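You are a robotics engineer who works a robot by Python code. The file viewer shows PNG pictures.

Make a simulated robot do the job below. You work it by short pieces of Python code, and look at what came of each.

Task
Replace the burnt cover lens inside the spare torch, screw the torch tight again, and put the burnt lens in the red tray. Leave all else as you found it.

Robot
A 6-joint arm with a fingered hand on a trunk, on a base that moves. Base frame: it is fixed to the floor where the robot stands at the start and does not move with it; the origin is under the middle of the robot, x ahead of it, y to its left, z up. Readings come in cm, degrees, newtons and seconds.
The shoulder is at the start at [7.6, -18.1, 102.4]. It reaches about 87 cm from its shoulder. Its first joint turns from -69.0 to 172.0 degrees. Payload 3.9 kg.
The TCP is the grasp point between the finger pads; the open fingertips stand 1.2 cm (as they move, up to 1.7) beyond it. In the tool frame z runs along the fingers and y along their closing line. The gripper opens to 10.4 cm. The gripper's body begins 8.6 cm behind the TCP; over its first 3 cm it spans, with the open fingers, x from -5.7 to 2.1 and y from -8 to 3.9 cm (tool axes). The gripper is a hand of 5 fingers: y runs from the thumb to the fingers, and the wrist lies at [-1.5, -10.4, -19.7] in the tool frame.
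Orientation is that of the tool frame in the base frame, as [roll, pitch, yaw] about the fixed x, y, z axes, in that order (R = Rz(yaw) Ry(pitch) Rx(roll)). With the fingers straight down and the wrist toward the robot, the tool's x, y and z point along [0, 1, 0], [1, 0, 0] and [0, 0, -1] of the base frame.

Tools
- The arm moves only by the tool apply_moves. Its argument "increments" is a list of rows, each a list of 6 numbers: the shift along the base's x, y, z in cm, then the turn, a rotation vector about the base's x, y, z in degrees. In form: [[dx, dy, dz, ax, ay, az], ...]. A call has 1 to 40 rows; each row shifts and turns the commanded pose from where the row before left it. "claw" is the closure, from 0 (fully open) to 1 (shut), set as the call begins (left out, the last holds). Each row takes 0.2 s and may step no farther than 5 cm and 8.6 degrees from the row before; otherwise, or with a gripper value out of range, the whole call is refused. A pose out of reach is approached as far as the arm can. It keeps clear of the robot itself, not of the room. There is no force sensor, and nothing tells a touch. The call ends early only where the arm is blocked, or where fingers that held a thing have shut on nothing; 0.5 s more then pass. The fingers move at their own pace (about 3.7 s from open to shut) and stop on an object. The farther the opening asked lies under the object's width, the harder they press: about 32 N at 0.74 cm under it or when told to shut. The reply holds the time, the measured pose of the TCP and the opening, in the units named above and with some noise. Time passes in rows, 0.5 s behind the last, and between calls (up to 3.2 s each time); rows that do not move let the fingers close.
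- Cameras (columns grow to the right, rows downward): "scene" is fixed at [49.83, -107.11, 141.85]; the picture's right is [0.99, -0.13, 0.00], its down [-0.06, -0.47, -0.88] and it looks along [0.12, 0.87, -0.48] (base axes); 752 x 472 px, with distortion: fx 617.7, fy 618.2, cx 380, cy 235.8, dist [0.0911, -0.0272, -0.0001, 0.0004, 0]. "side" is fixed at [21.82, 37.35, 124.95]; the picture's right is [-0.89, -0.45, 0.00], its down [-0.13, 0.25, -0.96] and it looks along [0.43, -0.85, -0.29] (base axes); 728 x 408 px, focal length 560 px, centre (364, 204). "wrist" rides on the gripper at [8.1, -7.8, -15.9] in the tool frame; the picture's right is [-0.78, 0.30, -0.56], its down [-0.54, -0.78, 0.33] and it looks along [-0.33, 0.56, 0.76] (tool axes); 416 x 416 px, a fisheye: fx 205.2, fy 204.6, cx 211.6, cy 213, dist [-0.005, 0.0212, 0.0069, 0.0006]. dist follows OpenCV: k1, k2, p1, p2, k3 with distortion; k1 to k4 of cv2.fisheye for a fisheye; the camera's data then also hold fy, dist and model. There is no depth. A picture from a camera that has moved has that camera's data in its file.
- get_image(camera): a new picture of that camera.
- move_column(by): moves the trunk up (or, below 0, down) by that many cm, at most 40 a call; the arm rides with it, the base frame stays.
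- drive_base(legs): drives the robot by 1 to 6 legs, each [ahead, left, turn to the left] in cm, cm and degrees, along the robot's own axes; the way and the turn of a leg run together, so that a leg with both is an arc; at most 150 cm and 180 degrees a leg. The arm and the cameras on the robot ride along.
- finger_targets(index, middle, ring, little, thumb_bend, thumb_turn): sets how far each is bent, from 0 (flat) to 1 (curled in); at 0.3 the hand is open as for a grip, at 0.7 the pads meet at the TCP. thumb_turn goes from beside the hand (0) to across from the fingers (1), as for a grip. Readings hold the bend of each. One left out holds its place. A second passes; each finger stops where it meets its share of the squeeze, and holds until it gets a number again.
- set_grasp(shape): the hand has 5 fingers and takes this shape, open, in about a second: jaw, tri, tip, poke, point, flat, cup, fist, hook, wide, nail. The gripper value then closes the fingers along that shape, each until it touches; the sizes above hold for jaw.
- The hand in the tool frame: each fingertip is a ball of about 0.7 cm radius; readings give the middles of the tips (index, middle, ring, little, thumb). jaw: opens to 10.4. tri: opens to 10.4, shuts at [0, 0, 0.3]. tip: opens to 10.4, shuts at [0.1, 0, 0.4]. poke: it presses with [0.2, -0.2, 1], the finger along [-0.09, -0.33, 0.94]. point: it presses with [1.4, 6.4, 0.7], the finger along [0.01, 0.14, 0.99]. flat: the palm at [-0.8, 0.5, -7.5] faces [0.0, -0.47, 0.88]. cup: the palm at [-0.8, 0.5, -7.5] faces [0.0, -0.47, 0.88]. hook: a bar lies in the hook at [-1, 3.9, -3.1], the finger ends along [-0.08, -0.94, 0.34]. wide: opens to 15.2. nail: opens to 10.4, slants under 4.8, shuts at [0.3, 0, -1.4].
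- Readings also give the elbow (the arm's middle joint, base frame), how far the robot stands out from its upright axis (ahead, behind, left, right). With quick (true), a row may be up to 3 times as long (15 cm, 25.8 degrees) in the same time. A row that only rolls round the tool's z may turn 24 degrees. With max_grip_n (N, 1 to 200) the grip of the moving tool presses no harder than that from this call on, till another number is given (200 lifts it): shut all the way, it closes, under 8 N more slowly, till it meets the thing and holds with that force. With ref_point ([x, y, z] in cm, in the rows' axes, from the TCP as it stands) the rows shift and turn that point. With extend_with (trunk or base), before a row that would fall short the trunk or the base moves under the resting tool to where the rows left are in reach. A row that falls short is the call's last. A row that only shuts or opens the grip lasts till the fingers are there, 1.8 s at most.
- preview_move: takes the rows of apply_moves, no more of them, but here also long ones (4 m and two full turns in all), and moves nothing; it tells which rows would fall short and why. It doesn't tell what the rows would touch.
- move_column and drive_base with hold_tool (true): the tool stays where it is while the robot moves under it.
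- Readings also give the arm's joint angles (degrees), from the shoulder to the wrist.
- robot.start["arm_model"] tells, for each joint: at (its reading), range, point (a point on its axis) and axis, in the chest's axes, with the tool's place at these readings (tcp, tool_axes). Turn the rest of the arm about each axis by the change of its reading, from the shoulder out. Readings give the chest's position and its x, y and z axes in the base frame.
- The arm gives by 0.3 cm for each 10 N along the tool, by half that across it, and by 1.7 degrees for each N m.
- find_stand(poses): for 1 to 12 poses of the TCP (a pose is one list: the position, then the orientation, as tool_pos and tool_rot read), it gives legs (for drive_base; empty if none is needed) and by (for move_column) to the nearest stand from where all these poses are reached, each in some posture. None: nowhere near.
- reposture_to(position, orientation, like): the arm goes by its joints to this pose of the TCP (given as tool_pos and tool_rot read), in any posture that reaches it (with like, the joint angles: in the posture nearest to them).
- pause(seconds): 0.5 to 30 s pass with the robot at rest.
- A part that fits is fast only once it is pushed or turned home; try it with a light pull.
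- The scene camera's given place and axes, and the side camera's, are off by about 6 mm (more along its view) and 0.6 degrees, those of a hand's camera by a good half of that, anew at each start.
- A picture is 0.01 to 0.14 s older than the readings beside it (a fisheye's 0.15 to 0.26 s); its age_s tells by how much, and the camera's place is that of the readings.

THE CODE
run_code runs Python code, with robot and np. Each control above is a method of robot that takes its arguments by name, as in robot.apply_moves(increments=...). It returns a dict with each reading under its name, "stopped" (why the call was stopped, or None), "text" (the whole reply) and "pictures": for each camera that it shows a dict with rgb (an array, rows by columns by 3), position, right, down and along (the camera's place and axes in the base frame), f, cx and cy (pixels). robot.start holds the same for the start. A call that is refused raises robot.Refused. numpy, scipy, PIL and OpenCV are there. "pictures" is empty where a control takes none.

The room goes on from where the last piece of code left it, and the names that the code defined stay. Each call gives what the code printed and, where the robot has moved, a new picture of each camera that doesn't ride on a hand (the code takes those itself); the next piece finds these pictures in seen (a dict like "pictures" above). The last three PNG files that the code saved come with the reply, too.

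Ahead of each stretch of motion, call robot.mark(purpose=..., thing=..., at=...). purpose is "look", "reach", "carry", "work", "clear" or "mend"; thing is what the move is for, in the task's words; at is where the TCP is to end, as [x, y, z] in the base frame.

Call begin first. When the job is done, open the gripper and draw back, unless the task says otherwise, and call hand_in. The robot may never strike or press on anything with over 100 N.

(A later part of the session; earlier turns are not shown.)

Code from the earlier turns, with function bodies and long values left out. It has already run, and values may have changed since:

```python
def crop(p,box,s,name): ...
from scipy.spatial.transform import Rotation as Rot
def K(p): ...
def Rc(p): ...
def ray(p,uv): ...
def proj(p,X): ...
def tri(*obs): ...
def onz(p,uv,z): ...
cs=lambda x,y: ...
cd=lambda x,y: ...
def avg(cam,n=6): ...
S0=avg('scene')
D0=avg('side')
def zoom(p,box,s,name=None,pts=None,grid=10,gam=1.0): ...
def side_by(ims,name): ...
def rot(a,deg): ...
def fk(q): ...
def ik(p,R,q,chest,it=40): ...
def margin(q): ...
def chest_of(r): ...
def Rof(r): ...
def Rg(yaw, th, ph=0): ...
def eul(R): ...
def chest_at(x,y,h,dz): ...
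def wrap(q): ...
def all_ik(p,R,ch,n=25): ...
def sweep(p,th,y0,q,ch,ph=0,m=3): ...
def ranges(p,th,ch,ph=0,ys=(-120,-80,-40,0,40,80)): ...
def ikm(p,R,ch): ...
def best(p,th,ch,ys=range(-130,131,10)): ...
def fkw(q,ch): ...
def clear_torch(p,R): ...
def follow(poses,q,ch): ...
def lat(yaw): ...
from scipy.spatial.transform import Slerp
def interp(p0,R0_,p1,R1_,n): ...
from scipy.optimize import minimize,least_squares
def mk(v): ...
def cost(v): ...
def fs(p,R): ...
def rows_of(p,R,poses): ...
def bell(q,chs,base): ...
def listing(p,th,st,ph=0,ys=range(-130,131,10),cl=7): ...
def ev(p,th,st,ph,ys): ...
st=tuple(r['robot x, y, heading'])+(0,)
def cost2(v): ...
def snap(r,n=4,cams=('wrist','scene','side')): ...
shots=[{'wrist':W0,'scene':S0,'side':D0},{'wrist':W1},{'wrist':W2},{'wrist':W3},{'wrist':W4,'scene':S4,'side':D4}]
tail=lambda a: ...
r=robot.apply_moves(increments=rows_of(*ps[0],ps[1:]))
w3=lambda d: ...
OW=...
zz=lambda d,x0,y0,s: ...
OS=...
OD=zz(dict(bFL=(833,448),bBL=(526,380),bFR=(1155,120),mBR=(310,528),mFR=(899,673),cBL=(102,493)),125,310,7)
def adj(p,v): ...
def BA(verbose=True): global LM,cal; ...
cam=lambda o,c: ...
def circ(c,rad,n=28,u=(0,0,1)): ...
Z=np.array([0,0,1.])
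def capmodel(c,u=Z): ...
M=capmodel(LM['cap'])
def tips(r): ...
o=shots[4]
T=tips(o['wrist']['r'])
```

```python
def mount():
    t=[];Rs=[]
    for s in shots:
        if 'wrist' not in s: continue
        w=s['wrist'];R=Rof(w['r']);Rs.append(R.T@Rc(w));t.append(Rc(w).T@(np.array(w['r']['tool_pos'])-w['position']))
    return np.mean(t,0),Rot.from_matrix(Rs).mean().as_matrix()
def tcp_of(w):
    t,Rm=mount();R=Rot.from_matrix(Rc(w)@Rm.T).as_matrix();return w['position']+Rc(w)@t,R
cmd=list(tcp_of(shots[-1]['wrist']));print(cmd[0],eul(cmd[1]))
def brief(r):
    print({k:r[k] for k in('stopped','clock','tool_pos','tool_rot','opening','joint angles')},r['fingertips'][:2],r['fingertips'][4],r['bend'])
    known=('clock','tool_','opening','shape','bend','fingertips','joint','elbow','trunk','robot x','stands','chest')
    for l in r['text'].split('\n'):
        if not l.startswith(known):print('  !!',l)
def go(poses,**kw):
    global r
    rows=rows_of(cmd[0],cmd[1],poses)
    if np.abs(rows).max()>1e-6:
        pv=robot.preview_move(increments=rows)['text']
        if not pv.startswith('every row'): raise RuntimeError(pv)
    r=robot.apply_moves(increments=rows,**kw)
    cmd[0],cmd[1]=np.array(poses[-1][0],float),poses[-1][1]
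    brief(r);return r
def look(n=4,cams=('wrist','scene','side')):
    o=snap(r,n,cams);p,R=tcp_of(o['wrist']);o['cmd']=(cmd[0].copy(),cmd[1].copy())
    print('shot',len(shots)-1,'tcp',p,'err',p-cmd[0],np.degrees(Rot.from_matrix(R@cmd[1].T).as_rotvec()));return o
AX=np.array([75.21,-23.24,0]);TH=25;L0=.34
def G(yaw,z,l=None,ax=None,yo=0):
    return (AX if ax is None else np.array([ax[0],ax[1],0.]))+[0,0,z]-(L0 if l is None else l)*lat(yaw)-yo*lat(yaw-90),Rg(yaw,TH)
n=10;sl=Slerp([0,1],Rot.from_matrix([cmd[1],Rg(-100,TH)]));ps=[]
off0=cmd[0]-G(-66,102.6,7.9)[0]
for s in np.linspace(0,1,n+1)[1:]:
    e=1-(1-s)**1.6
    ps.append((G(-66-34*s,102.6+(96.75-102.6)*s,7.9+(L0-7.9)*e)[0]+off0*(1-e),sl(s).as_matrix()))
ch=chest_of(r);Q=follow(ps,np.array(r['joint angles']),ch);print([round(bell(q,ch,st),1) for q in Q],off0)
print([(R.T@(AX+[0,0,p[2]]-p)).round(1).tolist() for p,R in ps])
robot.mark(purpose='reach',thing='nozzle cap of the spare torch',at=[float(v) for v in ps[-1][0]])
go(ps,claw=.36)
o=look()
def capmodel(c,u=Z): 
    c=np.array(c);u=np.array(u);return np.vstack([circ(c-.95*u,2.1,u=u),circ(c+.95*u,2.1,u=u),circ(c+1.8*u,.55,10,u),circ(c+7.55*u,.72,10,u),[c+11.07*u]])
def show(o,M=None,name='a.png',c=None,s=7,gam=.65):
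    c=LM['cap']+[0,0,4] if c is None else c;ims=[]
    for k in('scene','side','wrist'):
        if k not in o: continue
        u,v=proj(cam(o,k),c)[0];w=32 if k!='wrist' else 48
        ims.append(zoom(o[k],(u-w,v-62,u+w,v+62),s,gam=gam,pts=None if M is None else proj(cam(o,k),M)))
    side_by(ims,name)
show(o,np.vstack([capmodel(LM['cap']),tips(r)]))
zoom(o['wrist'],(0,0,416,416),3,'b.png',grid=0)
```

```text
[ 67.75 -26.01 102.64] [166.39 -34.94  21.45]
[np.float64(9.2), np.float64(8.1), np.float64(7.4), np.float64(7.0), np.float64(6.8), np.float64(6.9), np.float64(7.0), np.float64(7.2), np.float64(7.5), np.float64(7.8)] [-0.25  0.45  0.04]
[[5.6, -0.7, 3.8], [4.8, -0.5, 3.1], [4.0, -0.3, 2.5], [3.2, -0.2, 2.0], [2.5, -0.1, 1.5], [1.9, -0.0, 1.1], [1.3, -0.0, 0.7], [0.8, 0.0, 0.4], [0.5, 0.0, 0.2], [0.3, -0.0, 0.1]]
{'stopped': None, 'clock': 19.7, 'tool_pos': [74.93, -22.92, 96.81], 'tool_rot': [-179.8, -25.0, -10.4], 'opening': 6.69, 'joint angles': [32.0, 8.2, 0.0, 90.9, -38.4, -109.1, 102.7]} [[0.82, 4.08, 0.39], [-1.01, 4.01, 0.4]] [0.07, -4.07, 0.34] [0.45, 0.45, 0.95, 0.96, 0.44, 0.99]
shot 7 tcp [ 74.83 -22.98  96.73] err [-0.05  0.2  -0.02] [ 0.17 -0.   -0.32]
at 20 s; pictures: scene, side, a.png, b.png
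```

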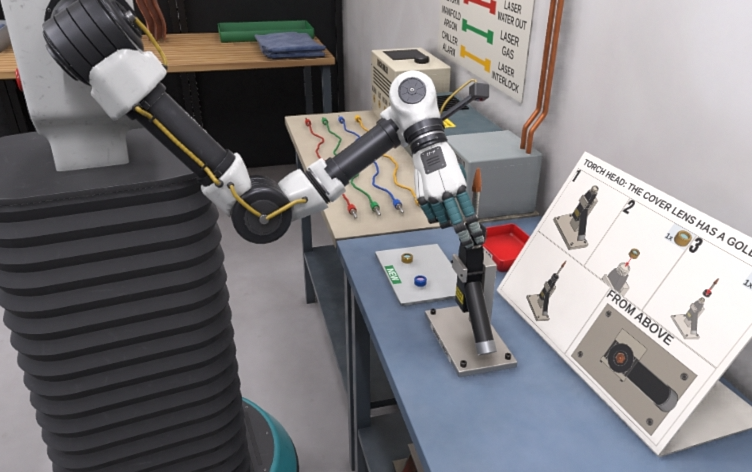

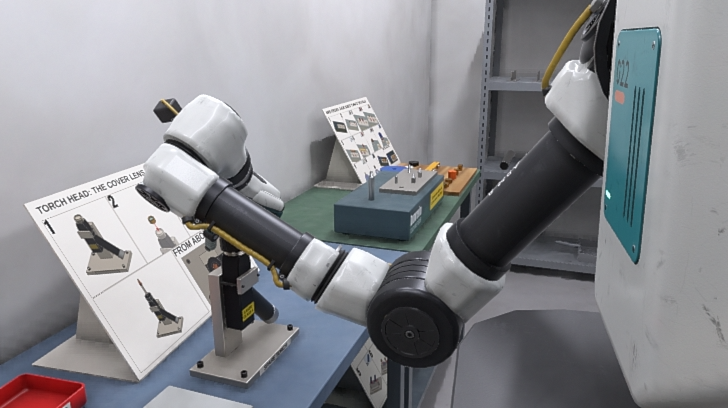

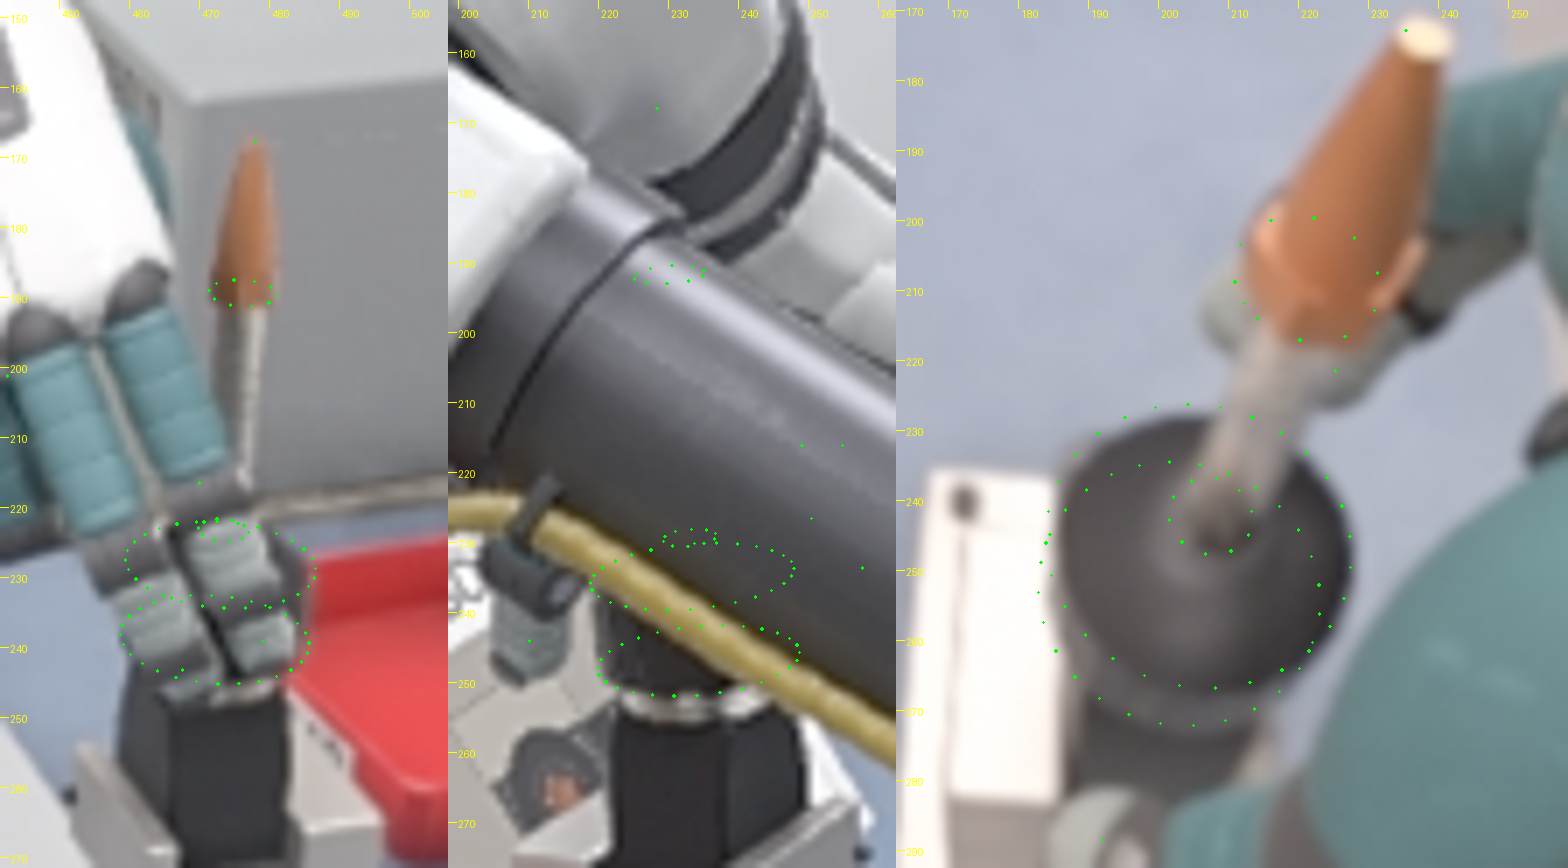

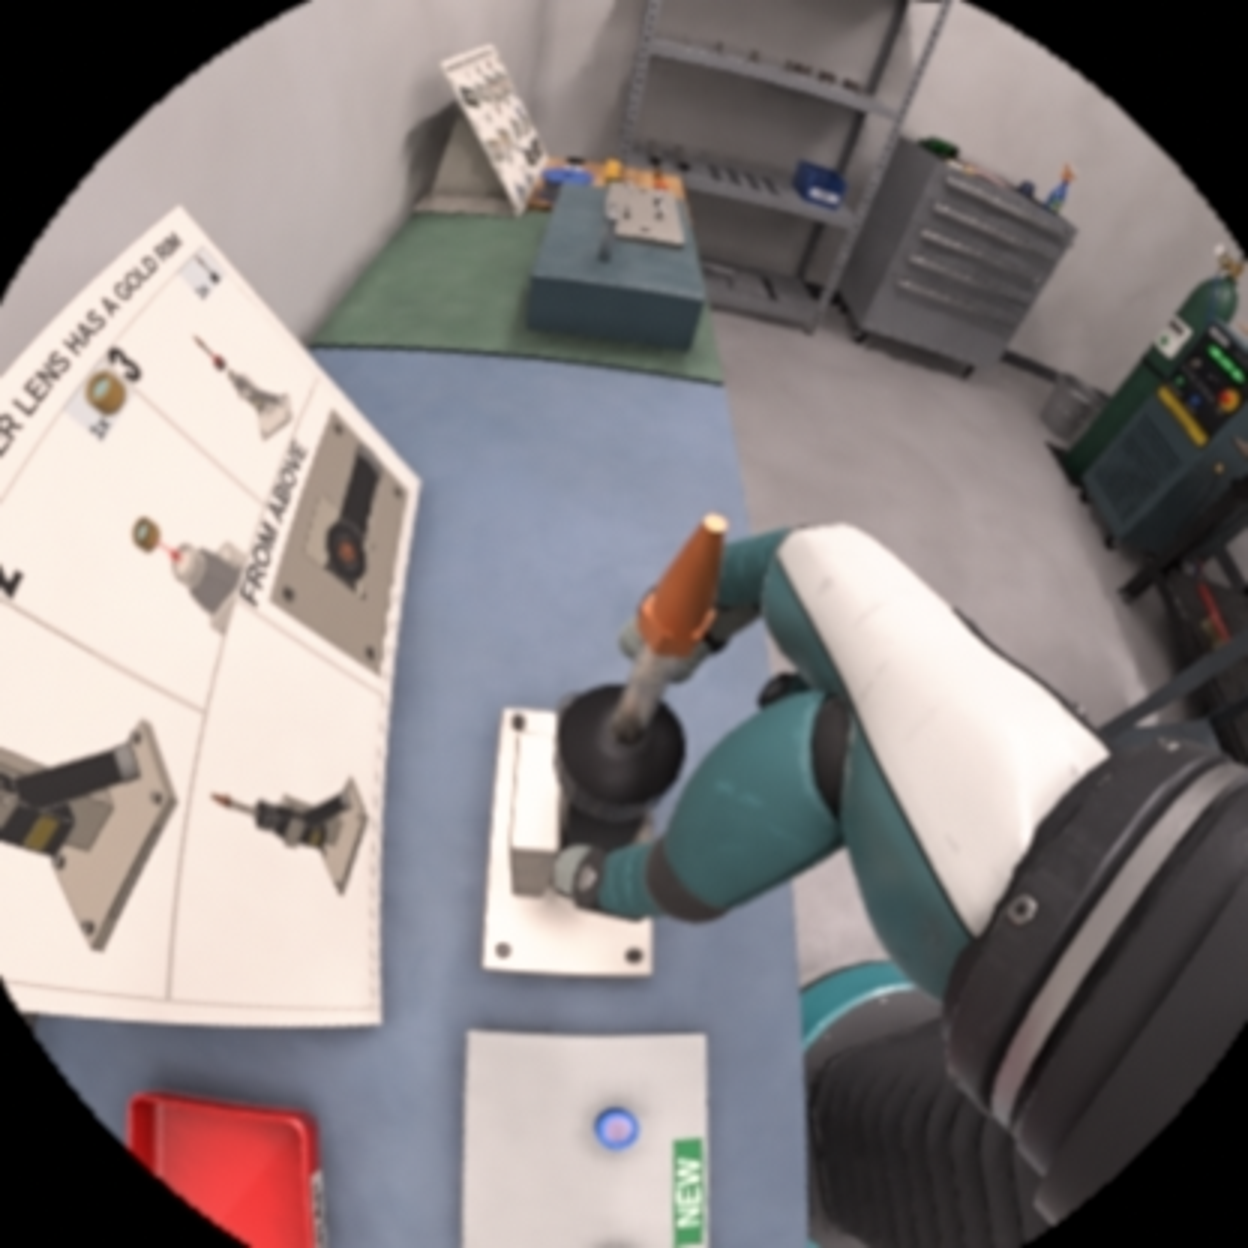

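```python
OW[7]=w3(dict(cTR=(180,205),cBR=(422,483),cBL=(381,1025),bBR=(518,722),bBL=(503,949),bFL=(634,956),mBR=(468,1031),mFR=(706,1034),blue=(617,1129)))
OW[7].update(tip=(237.7,173.8),cap=(205.6,250.2))
BA()
AX=np.r_[LM['cap'][:2],0];L0=.12
ZG=LM['cap'][2]+.55
p,R=G(-100,ZG);print(p)
cmd[0]=cmd[0]+np.array([-.03,.12,0])
go(interp(*cmd,p,R,2)+[(p,R)]*1,claw=.45)
go([(p,R)],claw=1,max_grip_n=40)
o=look()
show(o,np.vstack([capmodel(LM['cap']),tips(r)]))
```

```text
0 rms 0.33 {'cTR': [-0.0, 0.7], 'mFR': [-0.8, -0.1]}
1 rms 0.29 {'cBR': [0.0, 0.7], 'cap': [0.0, 0.7]}
2 rms 0.5 {'cap': [0.5, 1.5]}
3 rms 0.37 {'mFR': [-0.9, 0.0], 'tip': [0.0, -1.0]}
4 rms 0.31 {'mFL': [-0.2, 0.7]}
5 rms 0.34 {'cBR': [-0.4, -0.7]}
6 rms 0.27 {'cTR': [-0.3, 0.9]}
7 rms 0.22 {}
S rms 0.19 {}
D rms 0.16 {}
{'wrist': array([-0.1 ,  0.05, -0.03, -0.16,  0.2 ,  0.06]), 'scene': array([-0.38,  0.03,  0.48,  0.17, -0.16, -0.21]), 'side': array([-0.42,  0.22, -0.03,  0.02, -0.28,  0.27])} [0.07 0.06 0.08 0.05 0.06 0.05]
bBL [ 78.19 -16.91  77.72] [0.06 0.05 0.1 ]
bBR [ 80.03 -31.36  77.72] [0.07 0.07 0.1 ]
bFL [ 70.63 -17.83  77.72] [0.06 0.04 0.1 ]
bFR [ 72.46 -32.33  77.73] [0.06 0.06 0.1 ]
blue [70.33 -7.29 77.48] [0.06 0.05 0.12]
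cBL [ 84.41 -10.88  76.66] [0.06 0.05 0.11]
cBR [ 93.66 -51.92  76.66] [0.07 0.07 0.11]
cTL [ 98.98  -7.55 102.69] [0.09 0.06 0.1 ]
cTR [108.26 -48.48 102.7 ] [0.17 0.13 0.1 ]
cap [ 75.14 -23.16  95.88] [0.05 0.04 0.1 ]
gold [69.28  1.72 77.47] [0.08 0.08 0.12]
mBL [76.9   7.95 76.83] [0.08 0.09 0.11]
mBR [ 79.35 -11.76  76.82] [0.07 0.05 0.11]
mFL [63.19  6.24 76.82] [0.09 0.09 0.11]
mFR [ 65.57 -13.47  76.82] [0.06 0.05 0.1 ]
tip [ 75.13 -23.16 106.96] [0.05 0.04 0.09]
[ 75.02 -23.14  96.43]
{'stopped': None, 'clock': 21.3, 'tool_pos': [75.11, -23.03, 96.41], 'tool_rot': [-180.0, -25.0, -10.2], 'opening': 5.71, 'joint angles': [31.8, 8.4, 0.0, 90.5, -38.2, -108.6, 103.1]} [[0.92, 3.48, 0.49], [-0.89, 3.55, 0.4]] [0.0, -3.63, 0.32] [0.48, 0.48, 0.95, 0.96, 0.48, 1.0]
{'stopped': None, 'clock': 23.0, 'tool_pos': [75.11, -23.07, 96.36], 'tool_rot': [179.9, -25.0, -10.2], 'opening': 3.19, 'joint angles': [31.8, 8.4, 0.0, 90.3, -38.2, -108.6, 103.1]} [[0.85, 2.48, 0.39], [-0.85, 2.53, 0.34]] [-0.05, -2.43, 0.29] [0.56, 0.57, 0.98, 1.0, 0.58, 1.0]
shot 8 tcp [ 74.97 -23.16  96.33] err [-0.06 -0.02 -0.1 ] [ 0.04  0.08 -0.24]
at 23 s; pictures: scene, side, a.png
```

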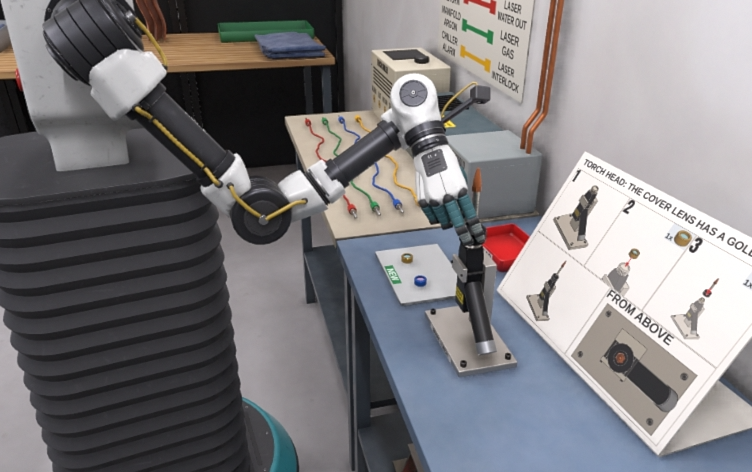

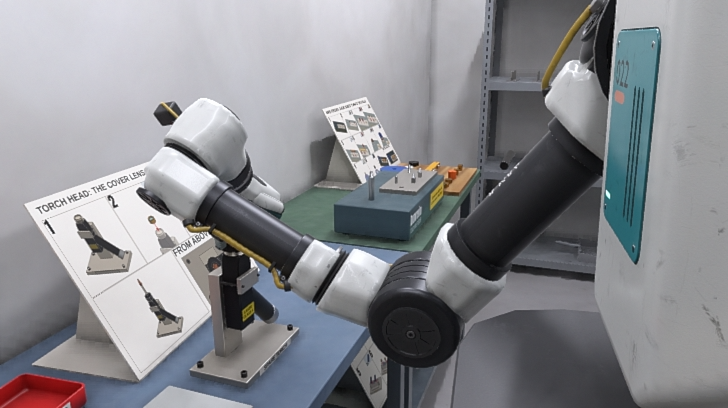

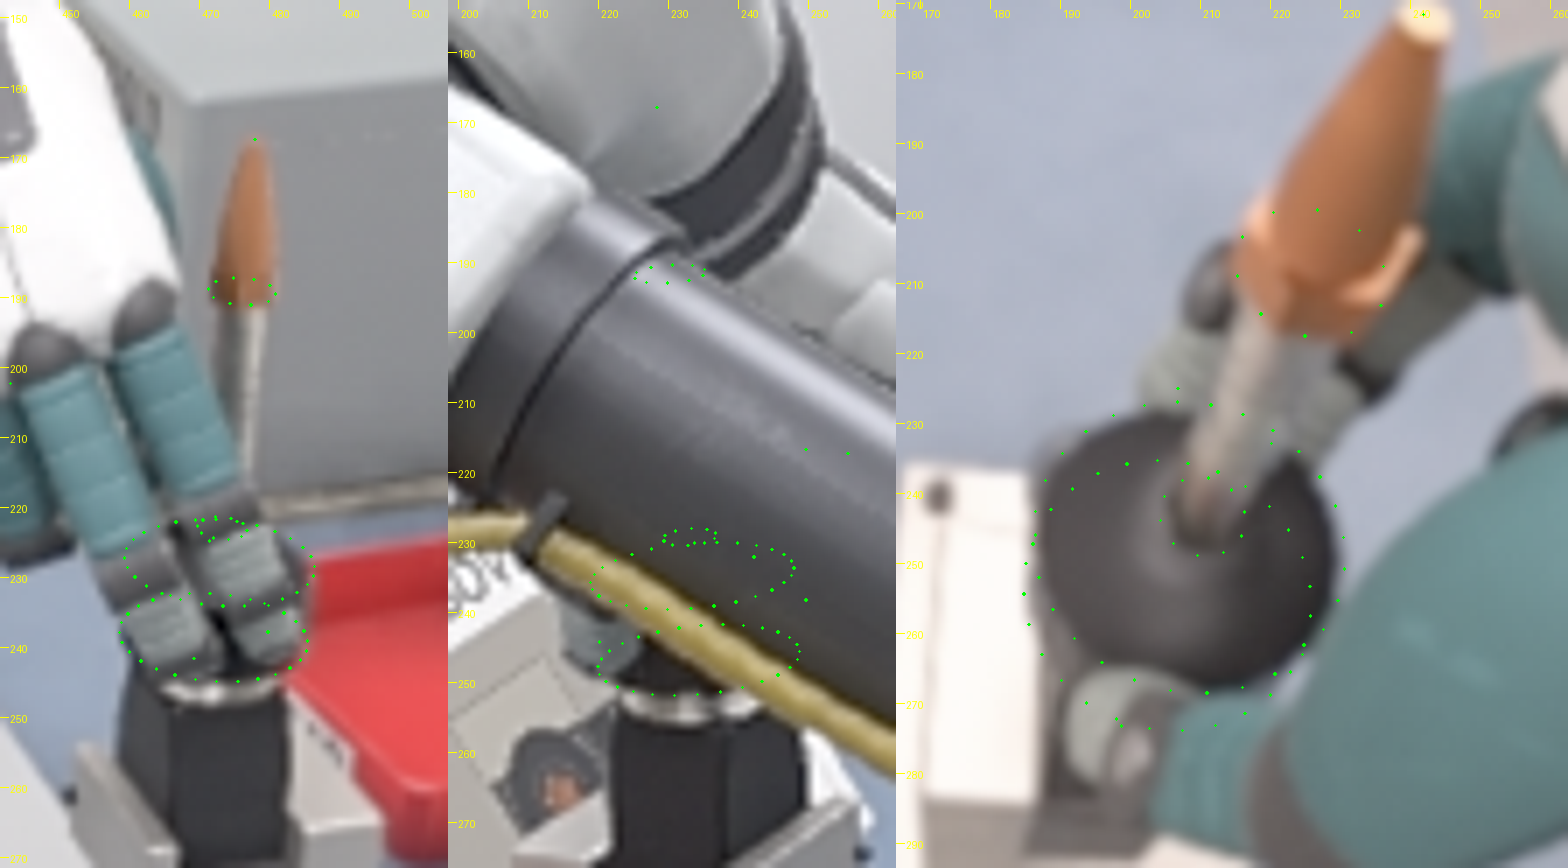

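```python
def arc(y0,y1,z0,z1,step=8):
    n=int(np.ceil(abs(y1-y0)/step));return [G(y0+(y1-y0)*s,z0+(z1-z0)*s) for s in np.linspace(0,1,n+1)[1:]]
robot.mark(purpose='work',thing='nozzle cap of the spare torch',at=[float(v) for v in G(52,ZG)[0]])
go(arc(-100,-70,ZG,ZG+.02,6))
o=look()
def wz(i,box=(175,160,260,295),s=7): return zoom(shots[i]['wrist'],box,s,gam=.65)
side_by([wz(-2),wz(-1)],'a.png')
```

```text
{'stopped': None, 'clock': 24.6, 'tool_pos': [75.16, -23.41, 96.52], 'tool_rot': [179.9, -24.8, 20.1], 'opening': 3.18, 'joint angles': [21.8, 17.9, 0.0, 106.4, -17.3, -98.6, 84.0]} [[0.88, 2.43, 0.44], [-0.91, 2.38, 0.25]] [-0.05, -2.43, 0.29] [0.57, 0.57, 1.0, 1.0, 0.57, 1.0]
shot 9 tcp [ 75.05 -23.28  96.46] err [ 0.02 -0.08  0.01] [-0.14  0.24  0.05]
at 25 s; pictures: scene, side, a.png
```

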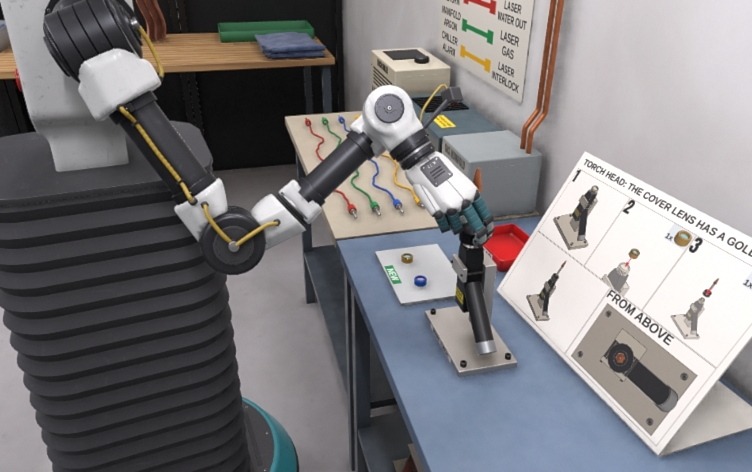

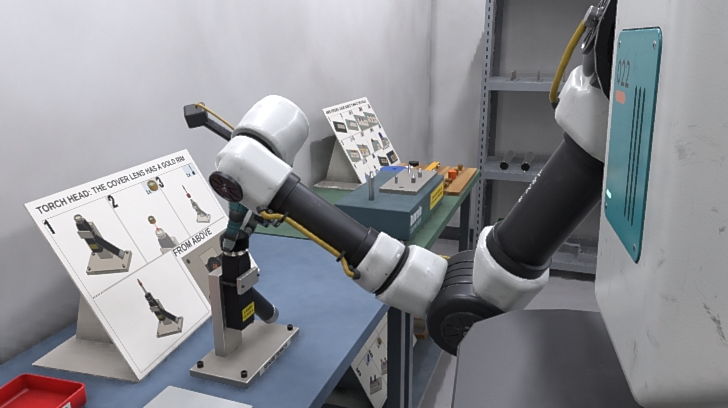

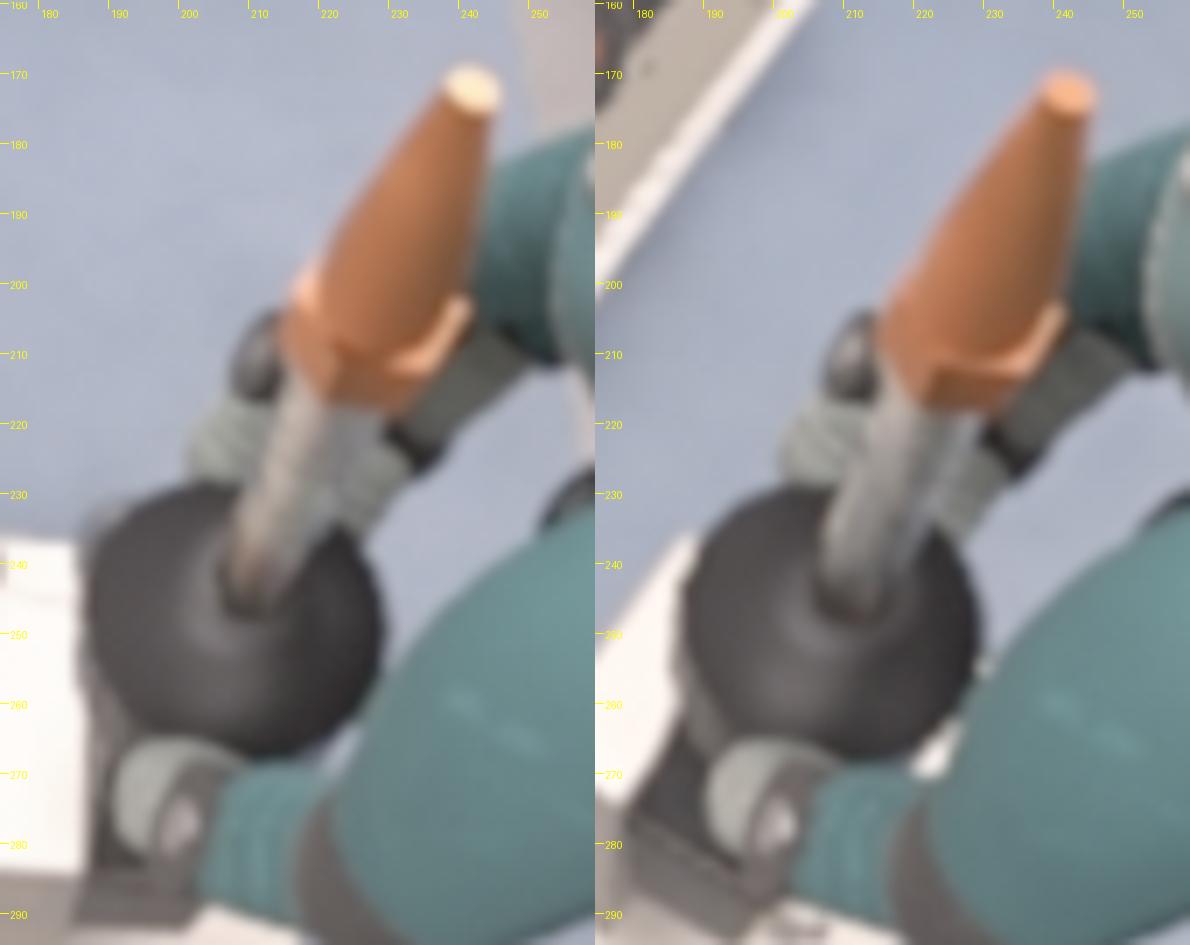

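```python
go(arc(-70,52,ZG+.02,ZG+.12))
o=look()
side_by([wz(-2),wz(-1)],'a.png')
show(o,np.vstack([capmodel(LM['cap']),tips(r)]),'b.png')
zoom(o['wrist'],(0,0,416,416),3,'c.png',grid=0)
```

```text
{'stopped': None, 'clock': 28.2, 'tool_pos': [75.4, -23.4, 96.55], 'tool_rot': [179.8, -25.0, 141.8], 'opening': 2.84, 'joint angles': [45.3, 41.8, 0.0, 65.4, 76.5, -102.8, -31.8]} [[0.87, 2.28, 0.37], [-0.89, 2.35, 0.21]] [0.15, -2.53, 0.33] [0.58, 0.59, 1.0, 1.0, 0.56, 1.0]
shot 10 tcp [ 75.42 -23.34  96.5 ] err [ 0.18 -0.11 -0.05] [ 0.1  -0.08 -0.26]
at 28 s; pictures: scene, side, a.png, b.png, c.png
```

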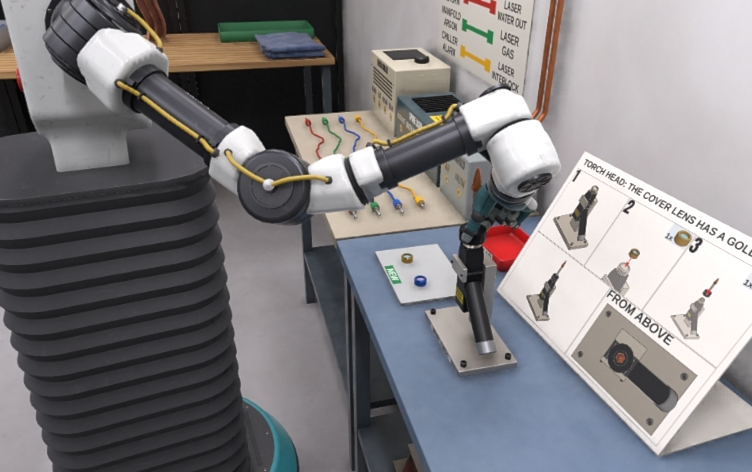

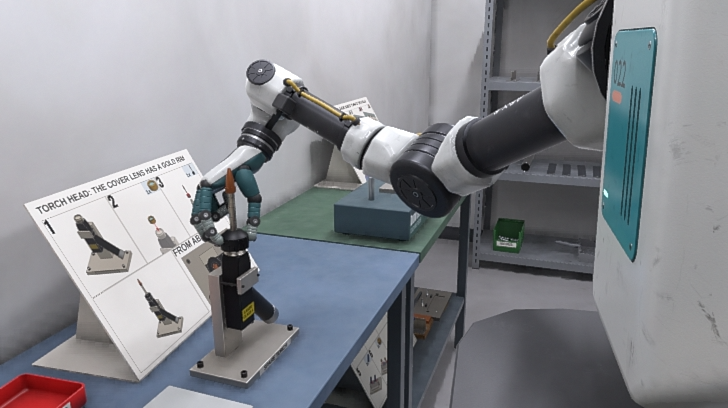

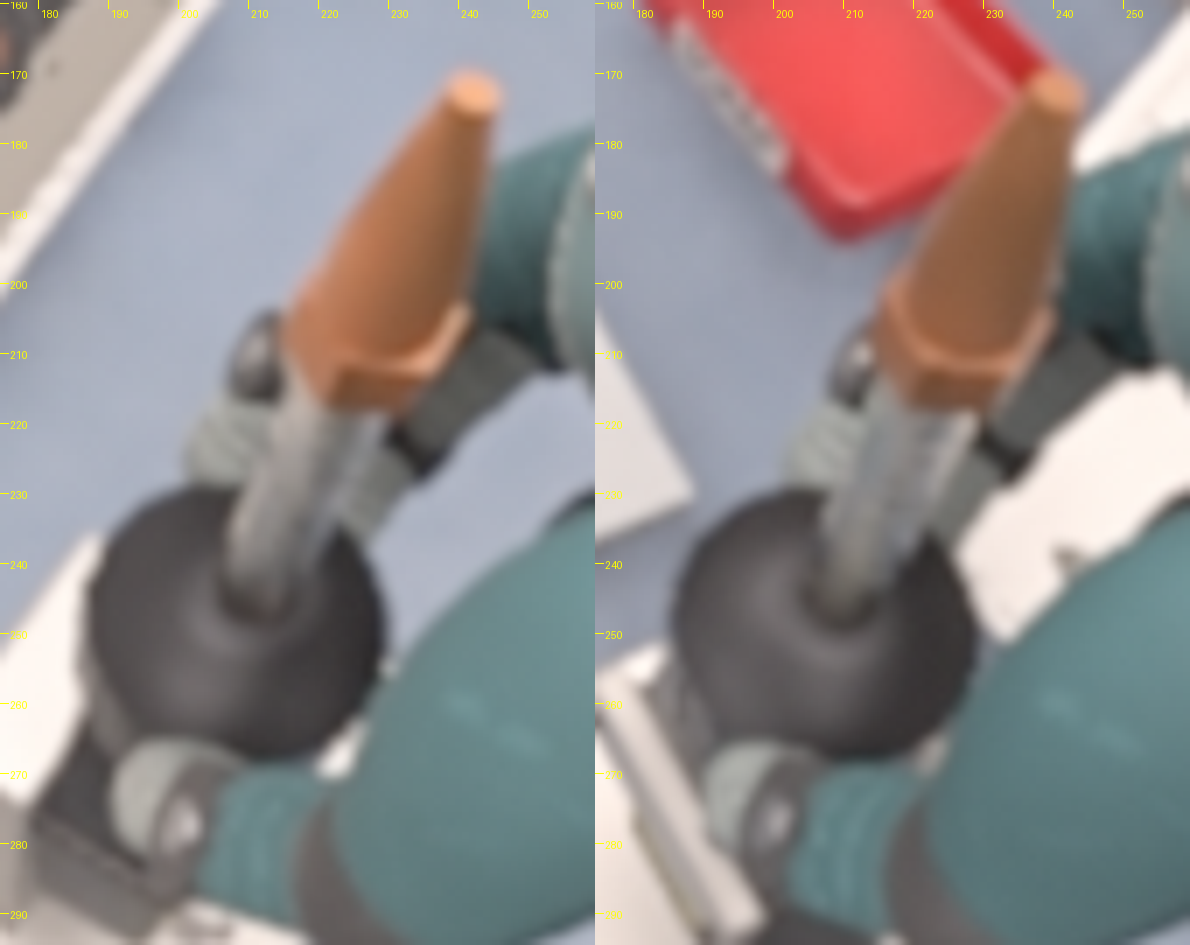

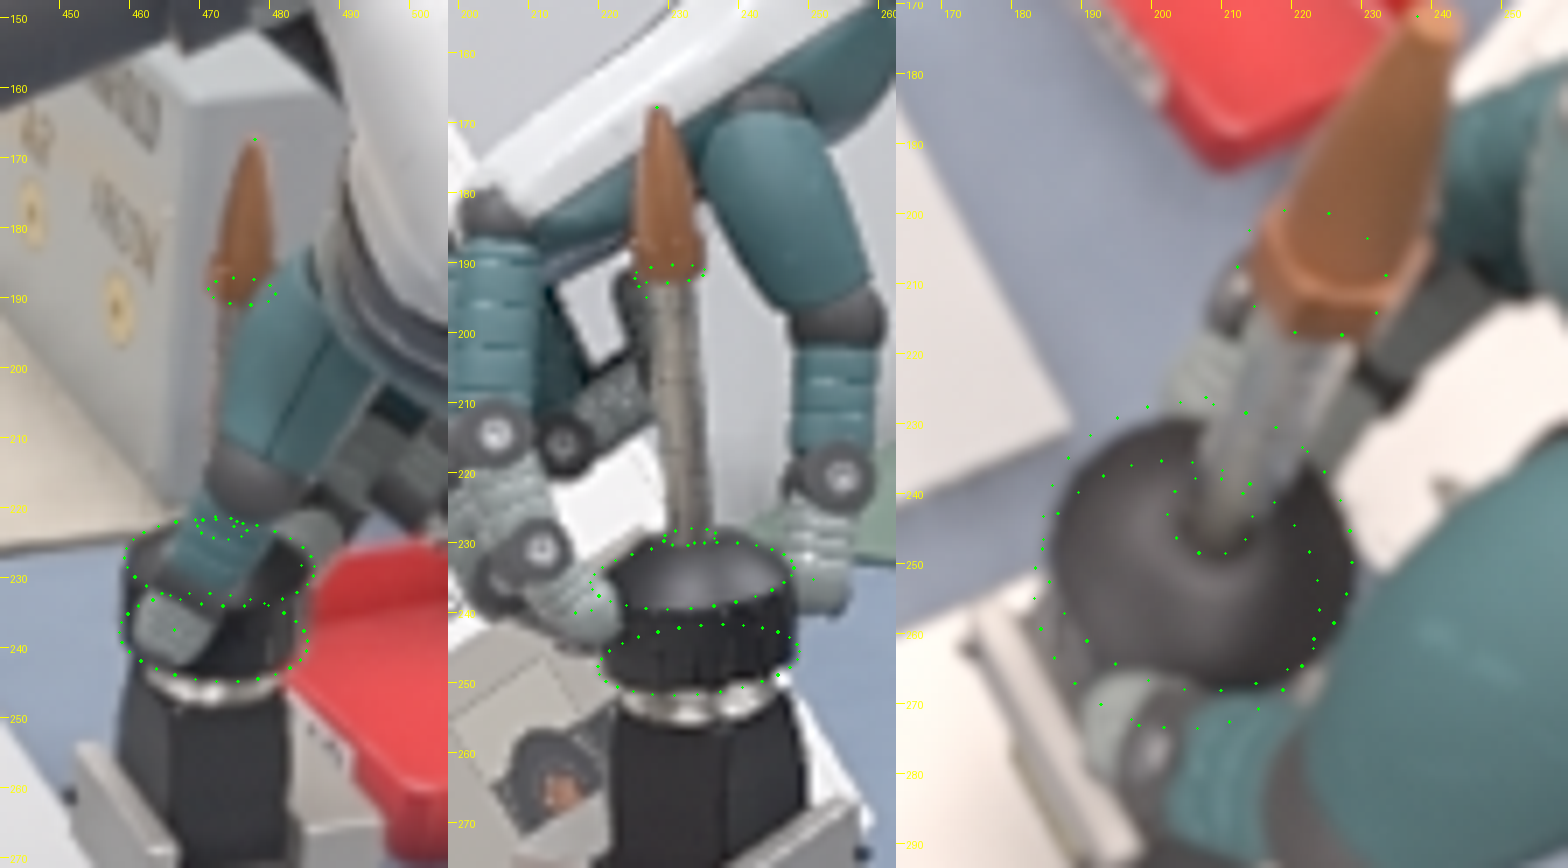

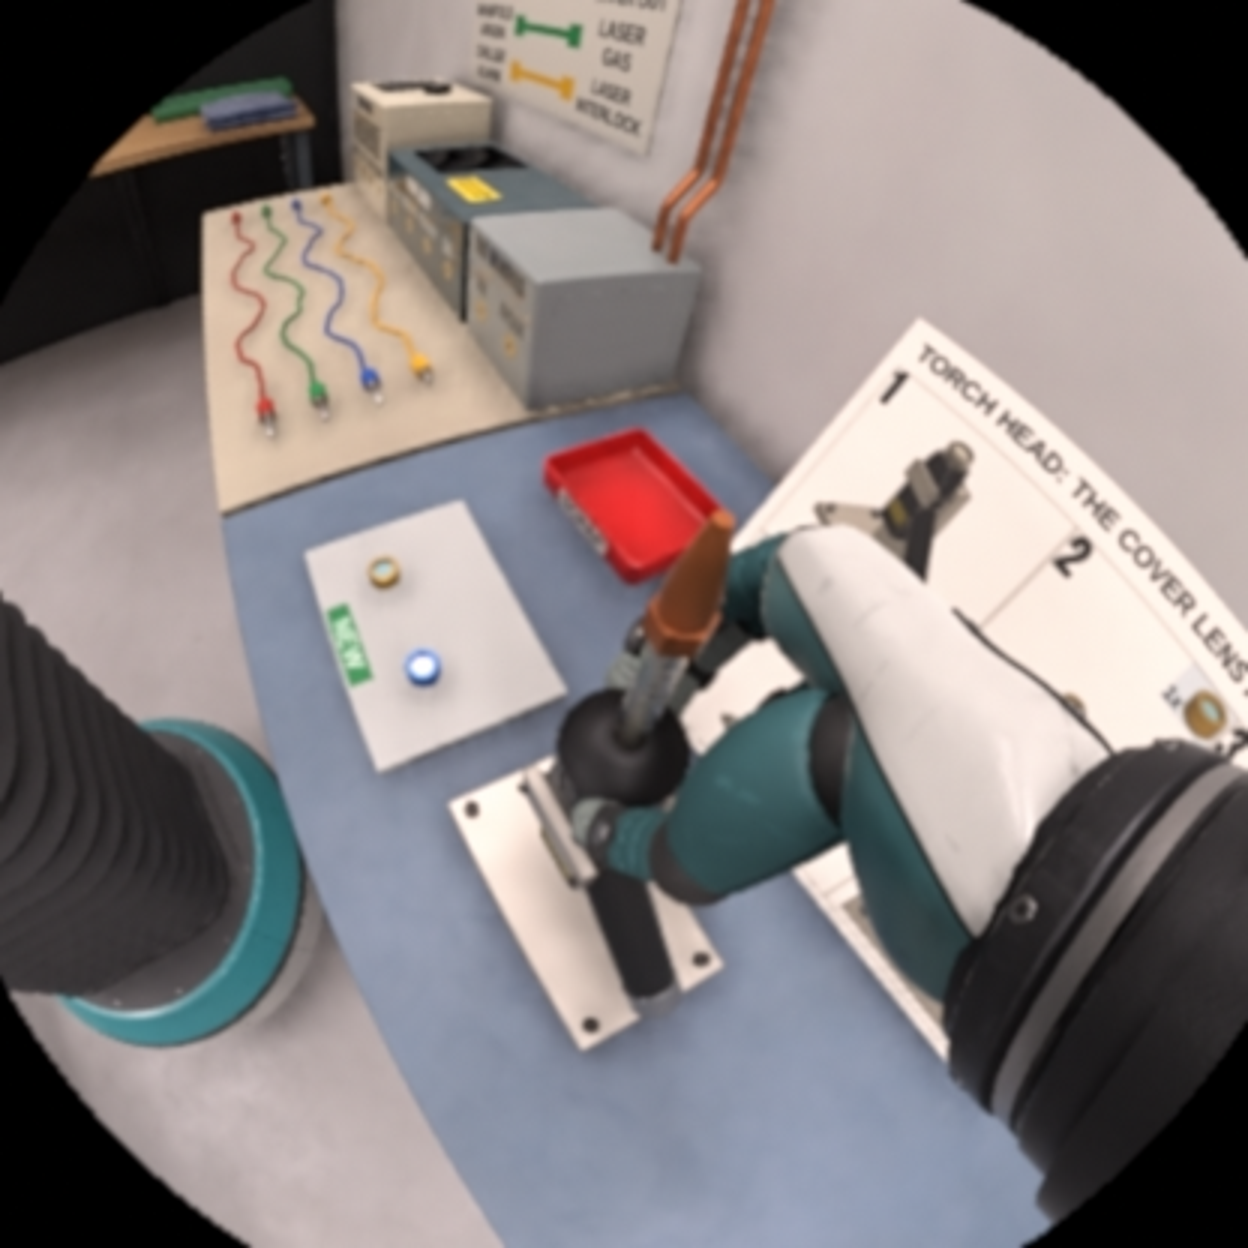

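```python
OW[10]=w3(dict(cTL=(920,316),bFL=(471,809),bFR=(591,1025),bBR=(701,959),mFL=(304,553),mBL=(462,500),mBR=(567,691),mFR=(380,771),gold=(384,572),blue=(423,667)))
OW[10].update(cap=(206.5,251.2))
BA(False);print(cal,LM['cap'],LM['tip'],LM['gold'],LM['mFL'])
def nozzle(p,box):
    a=p['rgb'][box[1]:box[3],box[0]:box[2]];w=np.clip((a[...,0]-a[...,2])/(a[...,0]+a[...,2]+1)-.15,0,.2)
    yy,xx=np.mgrid[box[1]:box[3],box[0]:box[2]];return np.array([(w*xx).sum(),(w*yy).sum()])/w.sum()
print(nozzle(D0,(220,160,240,197)),nozzle(shots[10]['side'],(220,160,240,197)))
AX=np.r_[LM['cap'][:2],0];ZG=LM['cap'][2]+.5
go([tuple(cmd)],claw=.47)
go(arc(52,-100,cmd[0][2],ZG+.03,8.5))
go([tuple(cmd)],claw=1,max_grip_n=25)
o=look(2)
go(arc(-100,52,ZG+.03,ZG+.13))
o=look()
print(nozzle(o['side'],(220,160,240,197)))
side_by([wz(-2),wz(-1)],'a.png')
show(o,np.vstack([capmodel(LM['cap']),tips(r)]),'b.png')
```

```text
{'wrist': array([-0.08,  0.  ,  0.  , -0.18,  0.22, -0.05]), 'scene': array([-0.11,  0.06,  0.43,  0.17, -0.33, -0.3 ]), 'side': array([-0.33,  0.16,  0.04,  0.03, -0.33,  0.17])} [ 75.13 -23.2   95.91] [ 75.12 -23.21 106.97] [69.16  1.59 77.5 ] [63.04  6.07 76.87]
[229.58 182.93] [229.54 182.65]
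{'stopped': None, 'clock': 29.5, 'tool_pos': [75.31, -23.18, 96.61], 'tool_rot': [-179.8, -24.9, 141.4], 'opening': 5.56, 'joint angles': [45.6, 41.7, 0.0, 65.2, 76.1, -103.0, -31.6]} [[0.91, 3.52, 0.5], [-0.92, 3.35, 0.42]] [0.05, -3.72, 0.38] [0.49, 0.49, 0.96, 0.97, 0.5, 1.0]
{'stopped': None, 'clock': 33.7, 'tool_pos': [75.1, -23.21, 96.53], 'tool_rot': [179.9, -24.9, -10.0], 'opening': 5.53, 'joint angles': [31.6, 8.4, 0.0, 90.7, -38.2, -108.6, 102.9]} [[0.91, 3.52, 0.5], [-0.92, 3.35, 0.42]] [-0.06, -3.53, 0.24] [0.49, 0.49, 0.95, 0.96, 0.5, 1.0]
{'stopped': None, 'clock': 35.4, 'tool_pos': [75.11, -23.21, 96.55], 'tool_rot': [179.8, -24.9, -10.0], 'opening': 3.42, 'joint angles': [31.7, 8.4, 0.0, 90.6, -38.3, -108.6, 102.8]} [[0.97, 2.52, 0.38], [-0.92, 2.44, 0.26]] [-0.02, -2.5, 0.27] [0.56, 0.57, 0.99, 0.99, 0.56, 1.0]
shot 11 tcp [ 75.01 -23.24  96.51] err [-0.01 -0.06  0.07] [-0.19  0.17  0.  ]
{'stopped': None, 'clock': 39.6, 'tool_pos': [75.39, -23.26, 96.63], 'tool_rot': [179.5, -25.0, 142.2], 'opening': 3.27, 'joint angles': [45.3, 42.0, 0.0, 65.2, 77.0, -102.7, -32.2]} [[0.82, 2.41, 0.41], [-0.99, 2.39, 0.31]] [-0.02, -2.5, 0.27] [0.57, 0.59, 1.0, 1.0, 0.55, 1.0]
shot 12 tcp [ 75.27 -23.34  96.54] err [ 0.04 -0.06 -0.  ] [ 0.39 -0.2   0.05]
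[229.4  182.16]
at 40 s; pictures: scene, side, a.png, b.png
```

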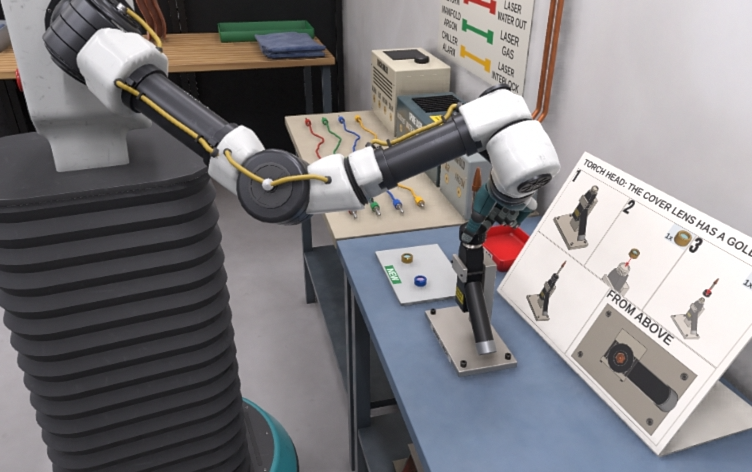

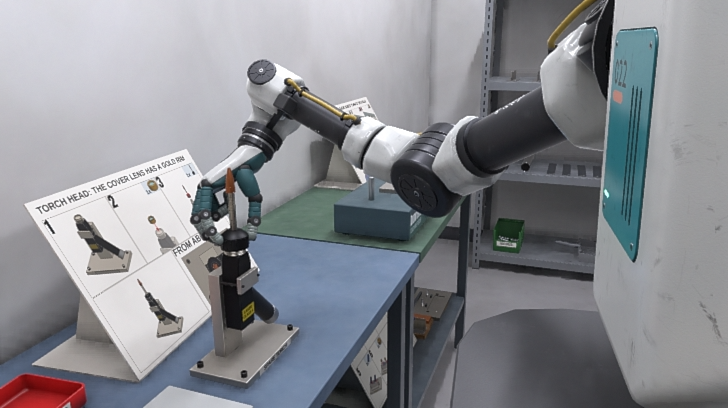

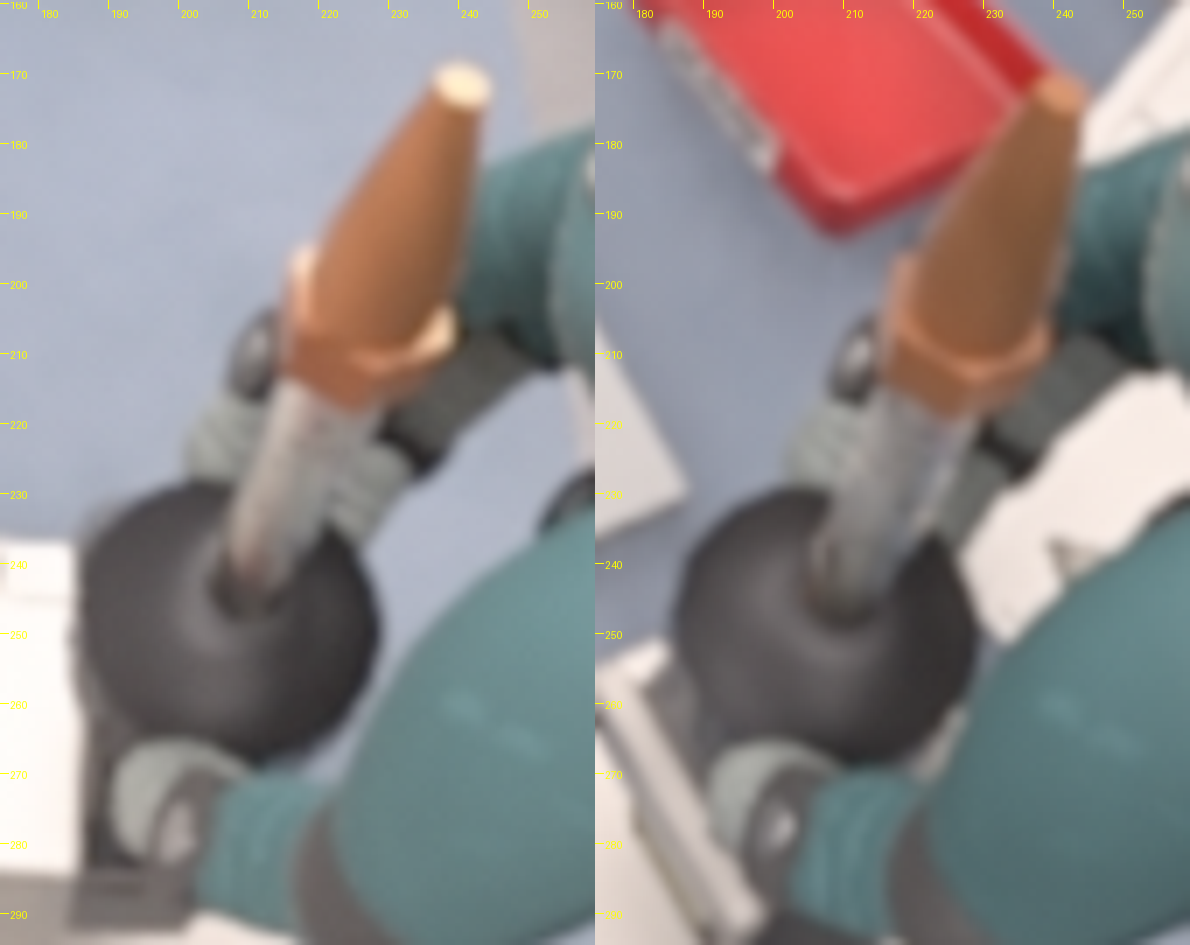

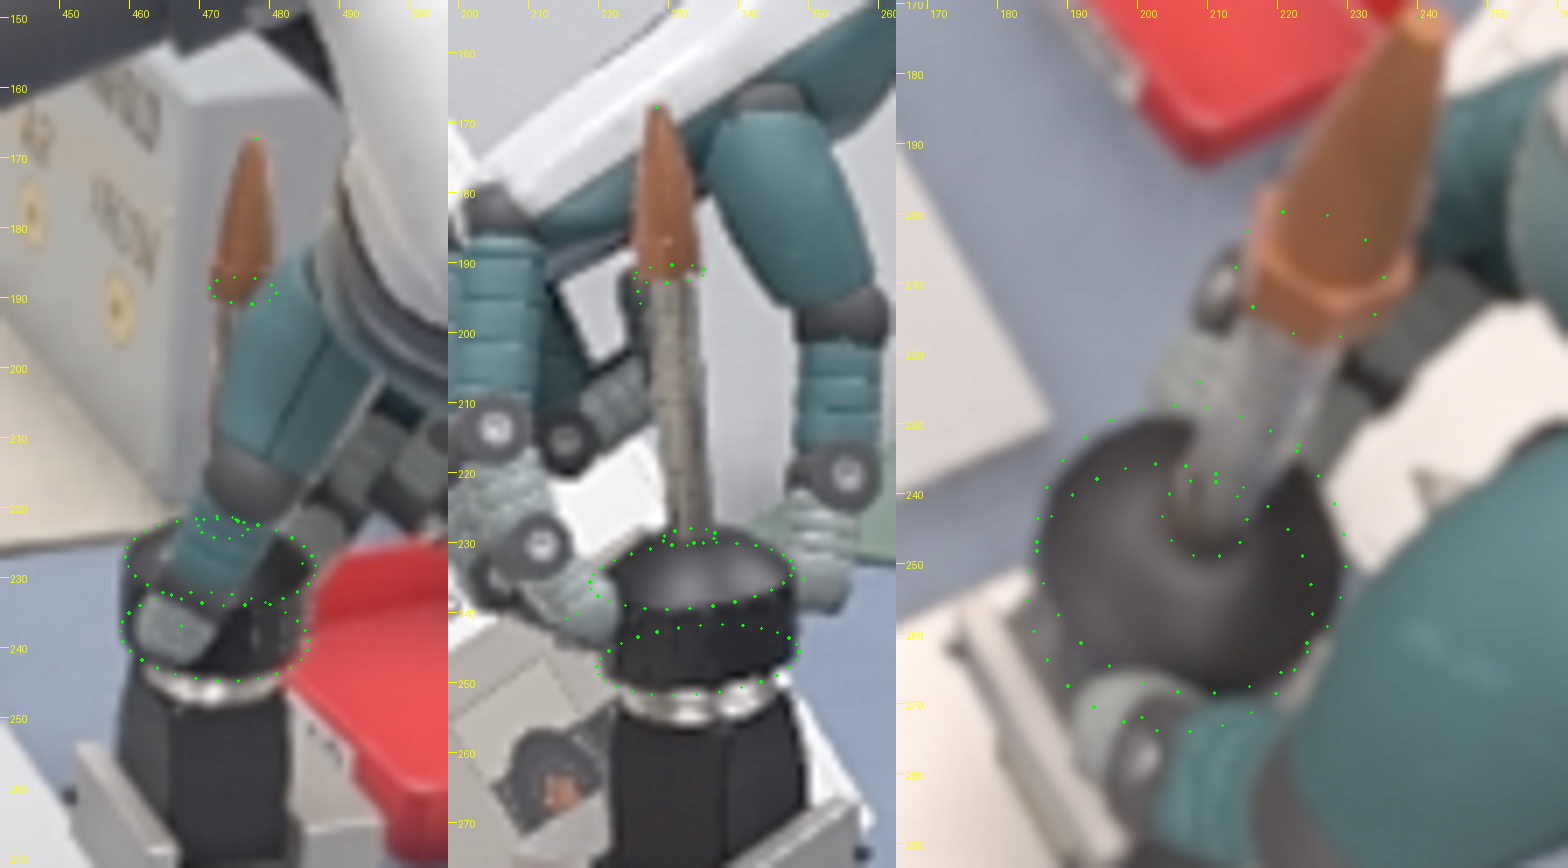

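```python
go([G(52,ZG+.28),G(52,ZG+.43)])
o=look()
print(nozzle(o['side'],(220,160,240,197)))
show(o,np.vstack([capmodel(LM['cap']),tips(r)]),'b.png')
```

```text
{'stopped': None, 'clock': 40.1, 'tool_pos': [75.36, -23.26, 96.68], 'tool_rot': [179.6, -25.0, 142.2], 'opening': 3.22, 'joint angles': [45.2, 42.1, 0.0, 65.6, 77.0, -102.8, -32.0]} [[0.82, 2.41, 0.41], [-0.99, 2.39, 0.31]] [-0.02, -2.5, 0.27] [0.57, 0.58, 1.0, 1.0, 0.57, 1.0]
shot 13 tcp [ 75.2  -23.4   96.49] err [-0.03 -0.12 -0.35] [ 0.49 -0.19 -0.03]
[229.38 182.14]
at 40 s; pictures: scene, side, b.png
```

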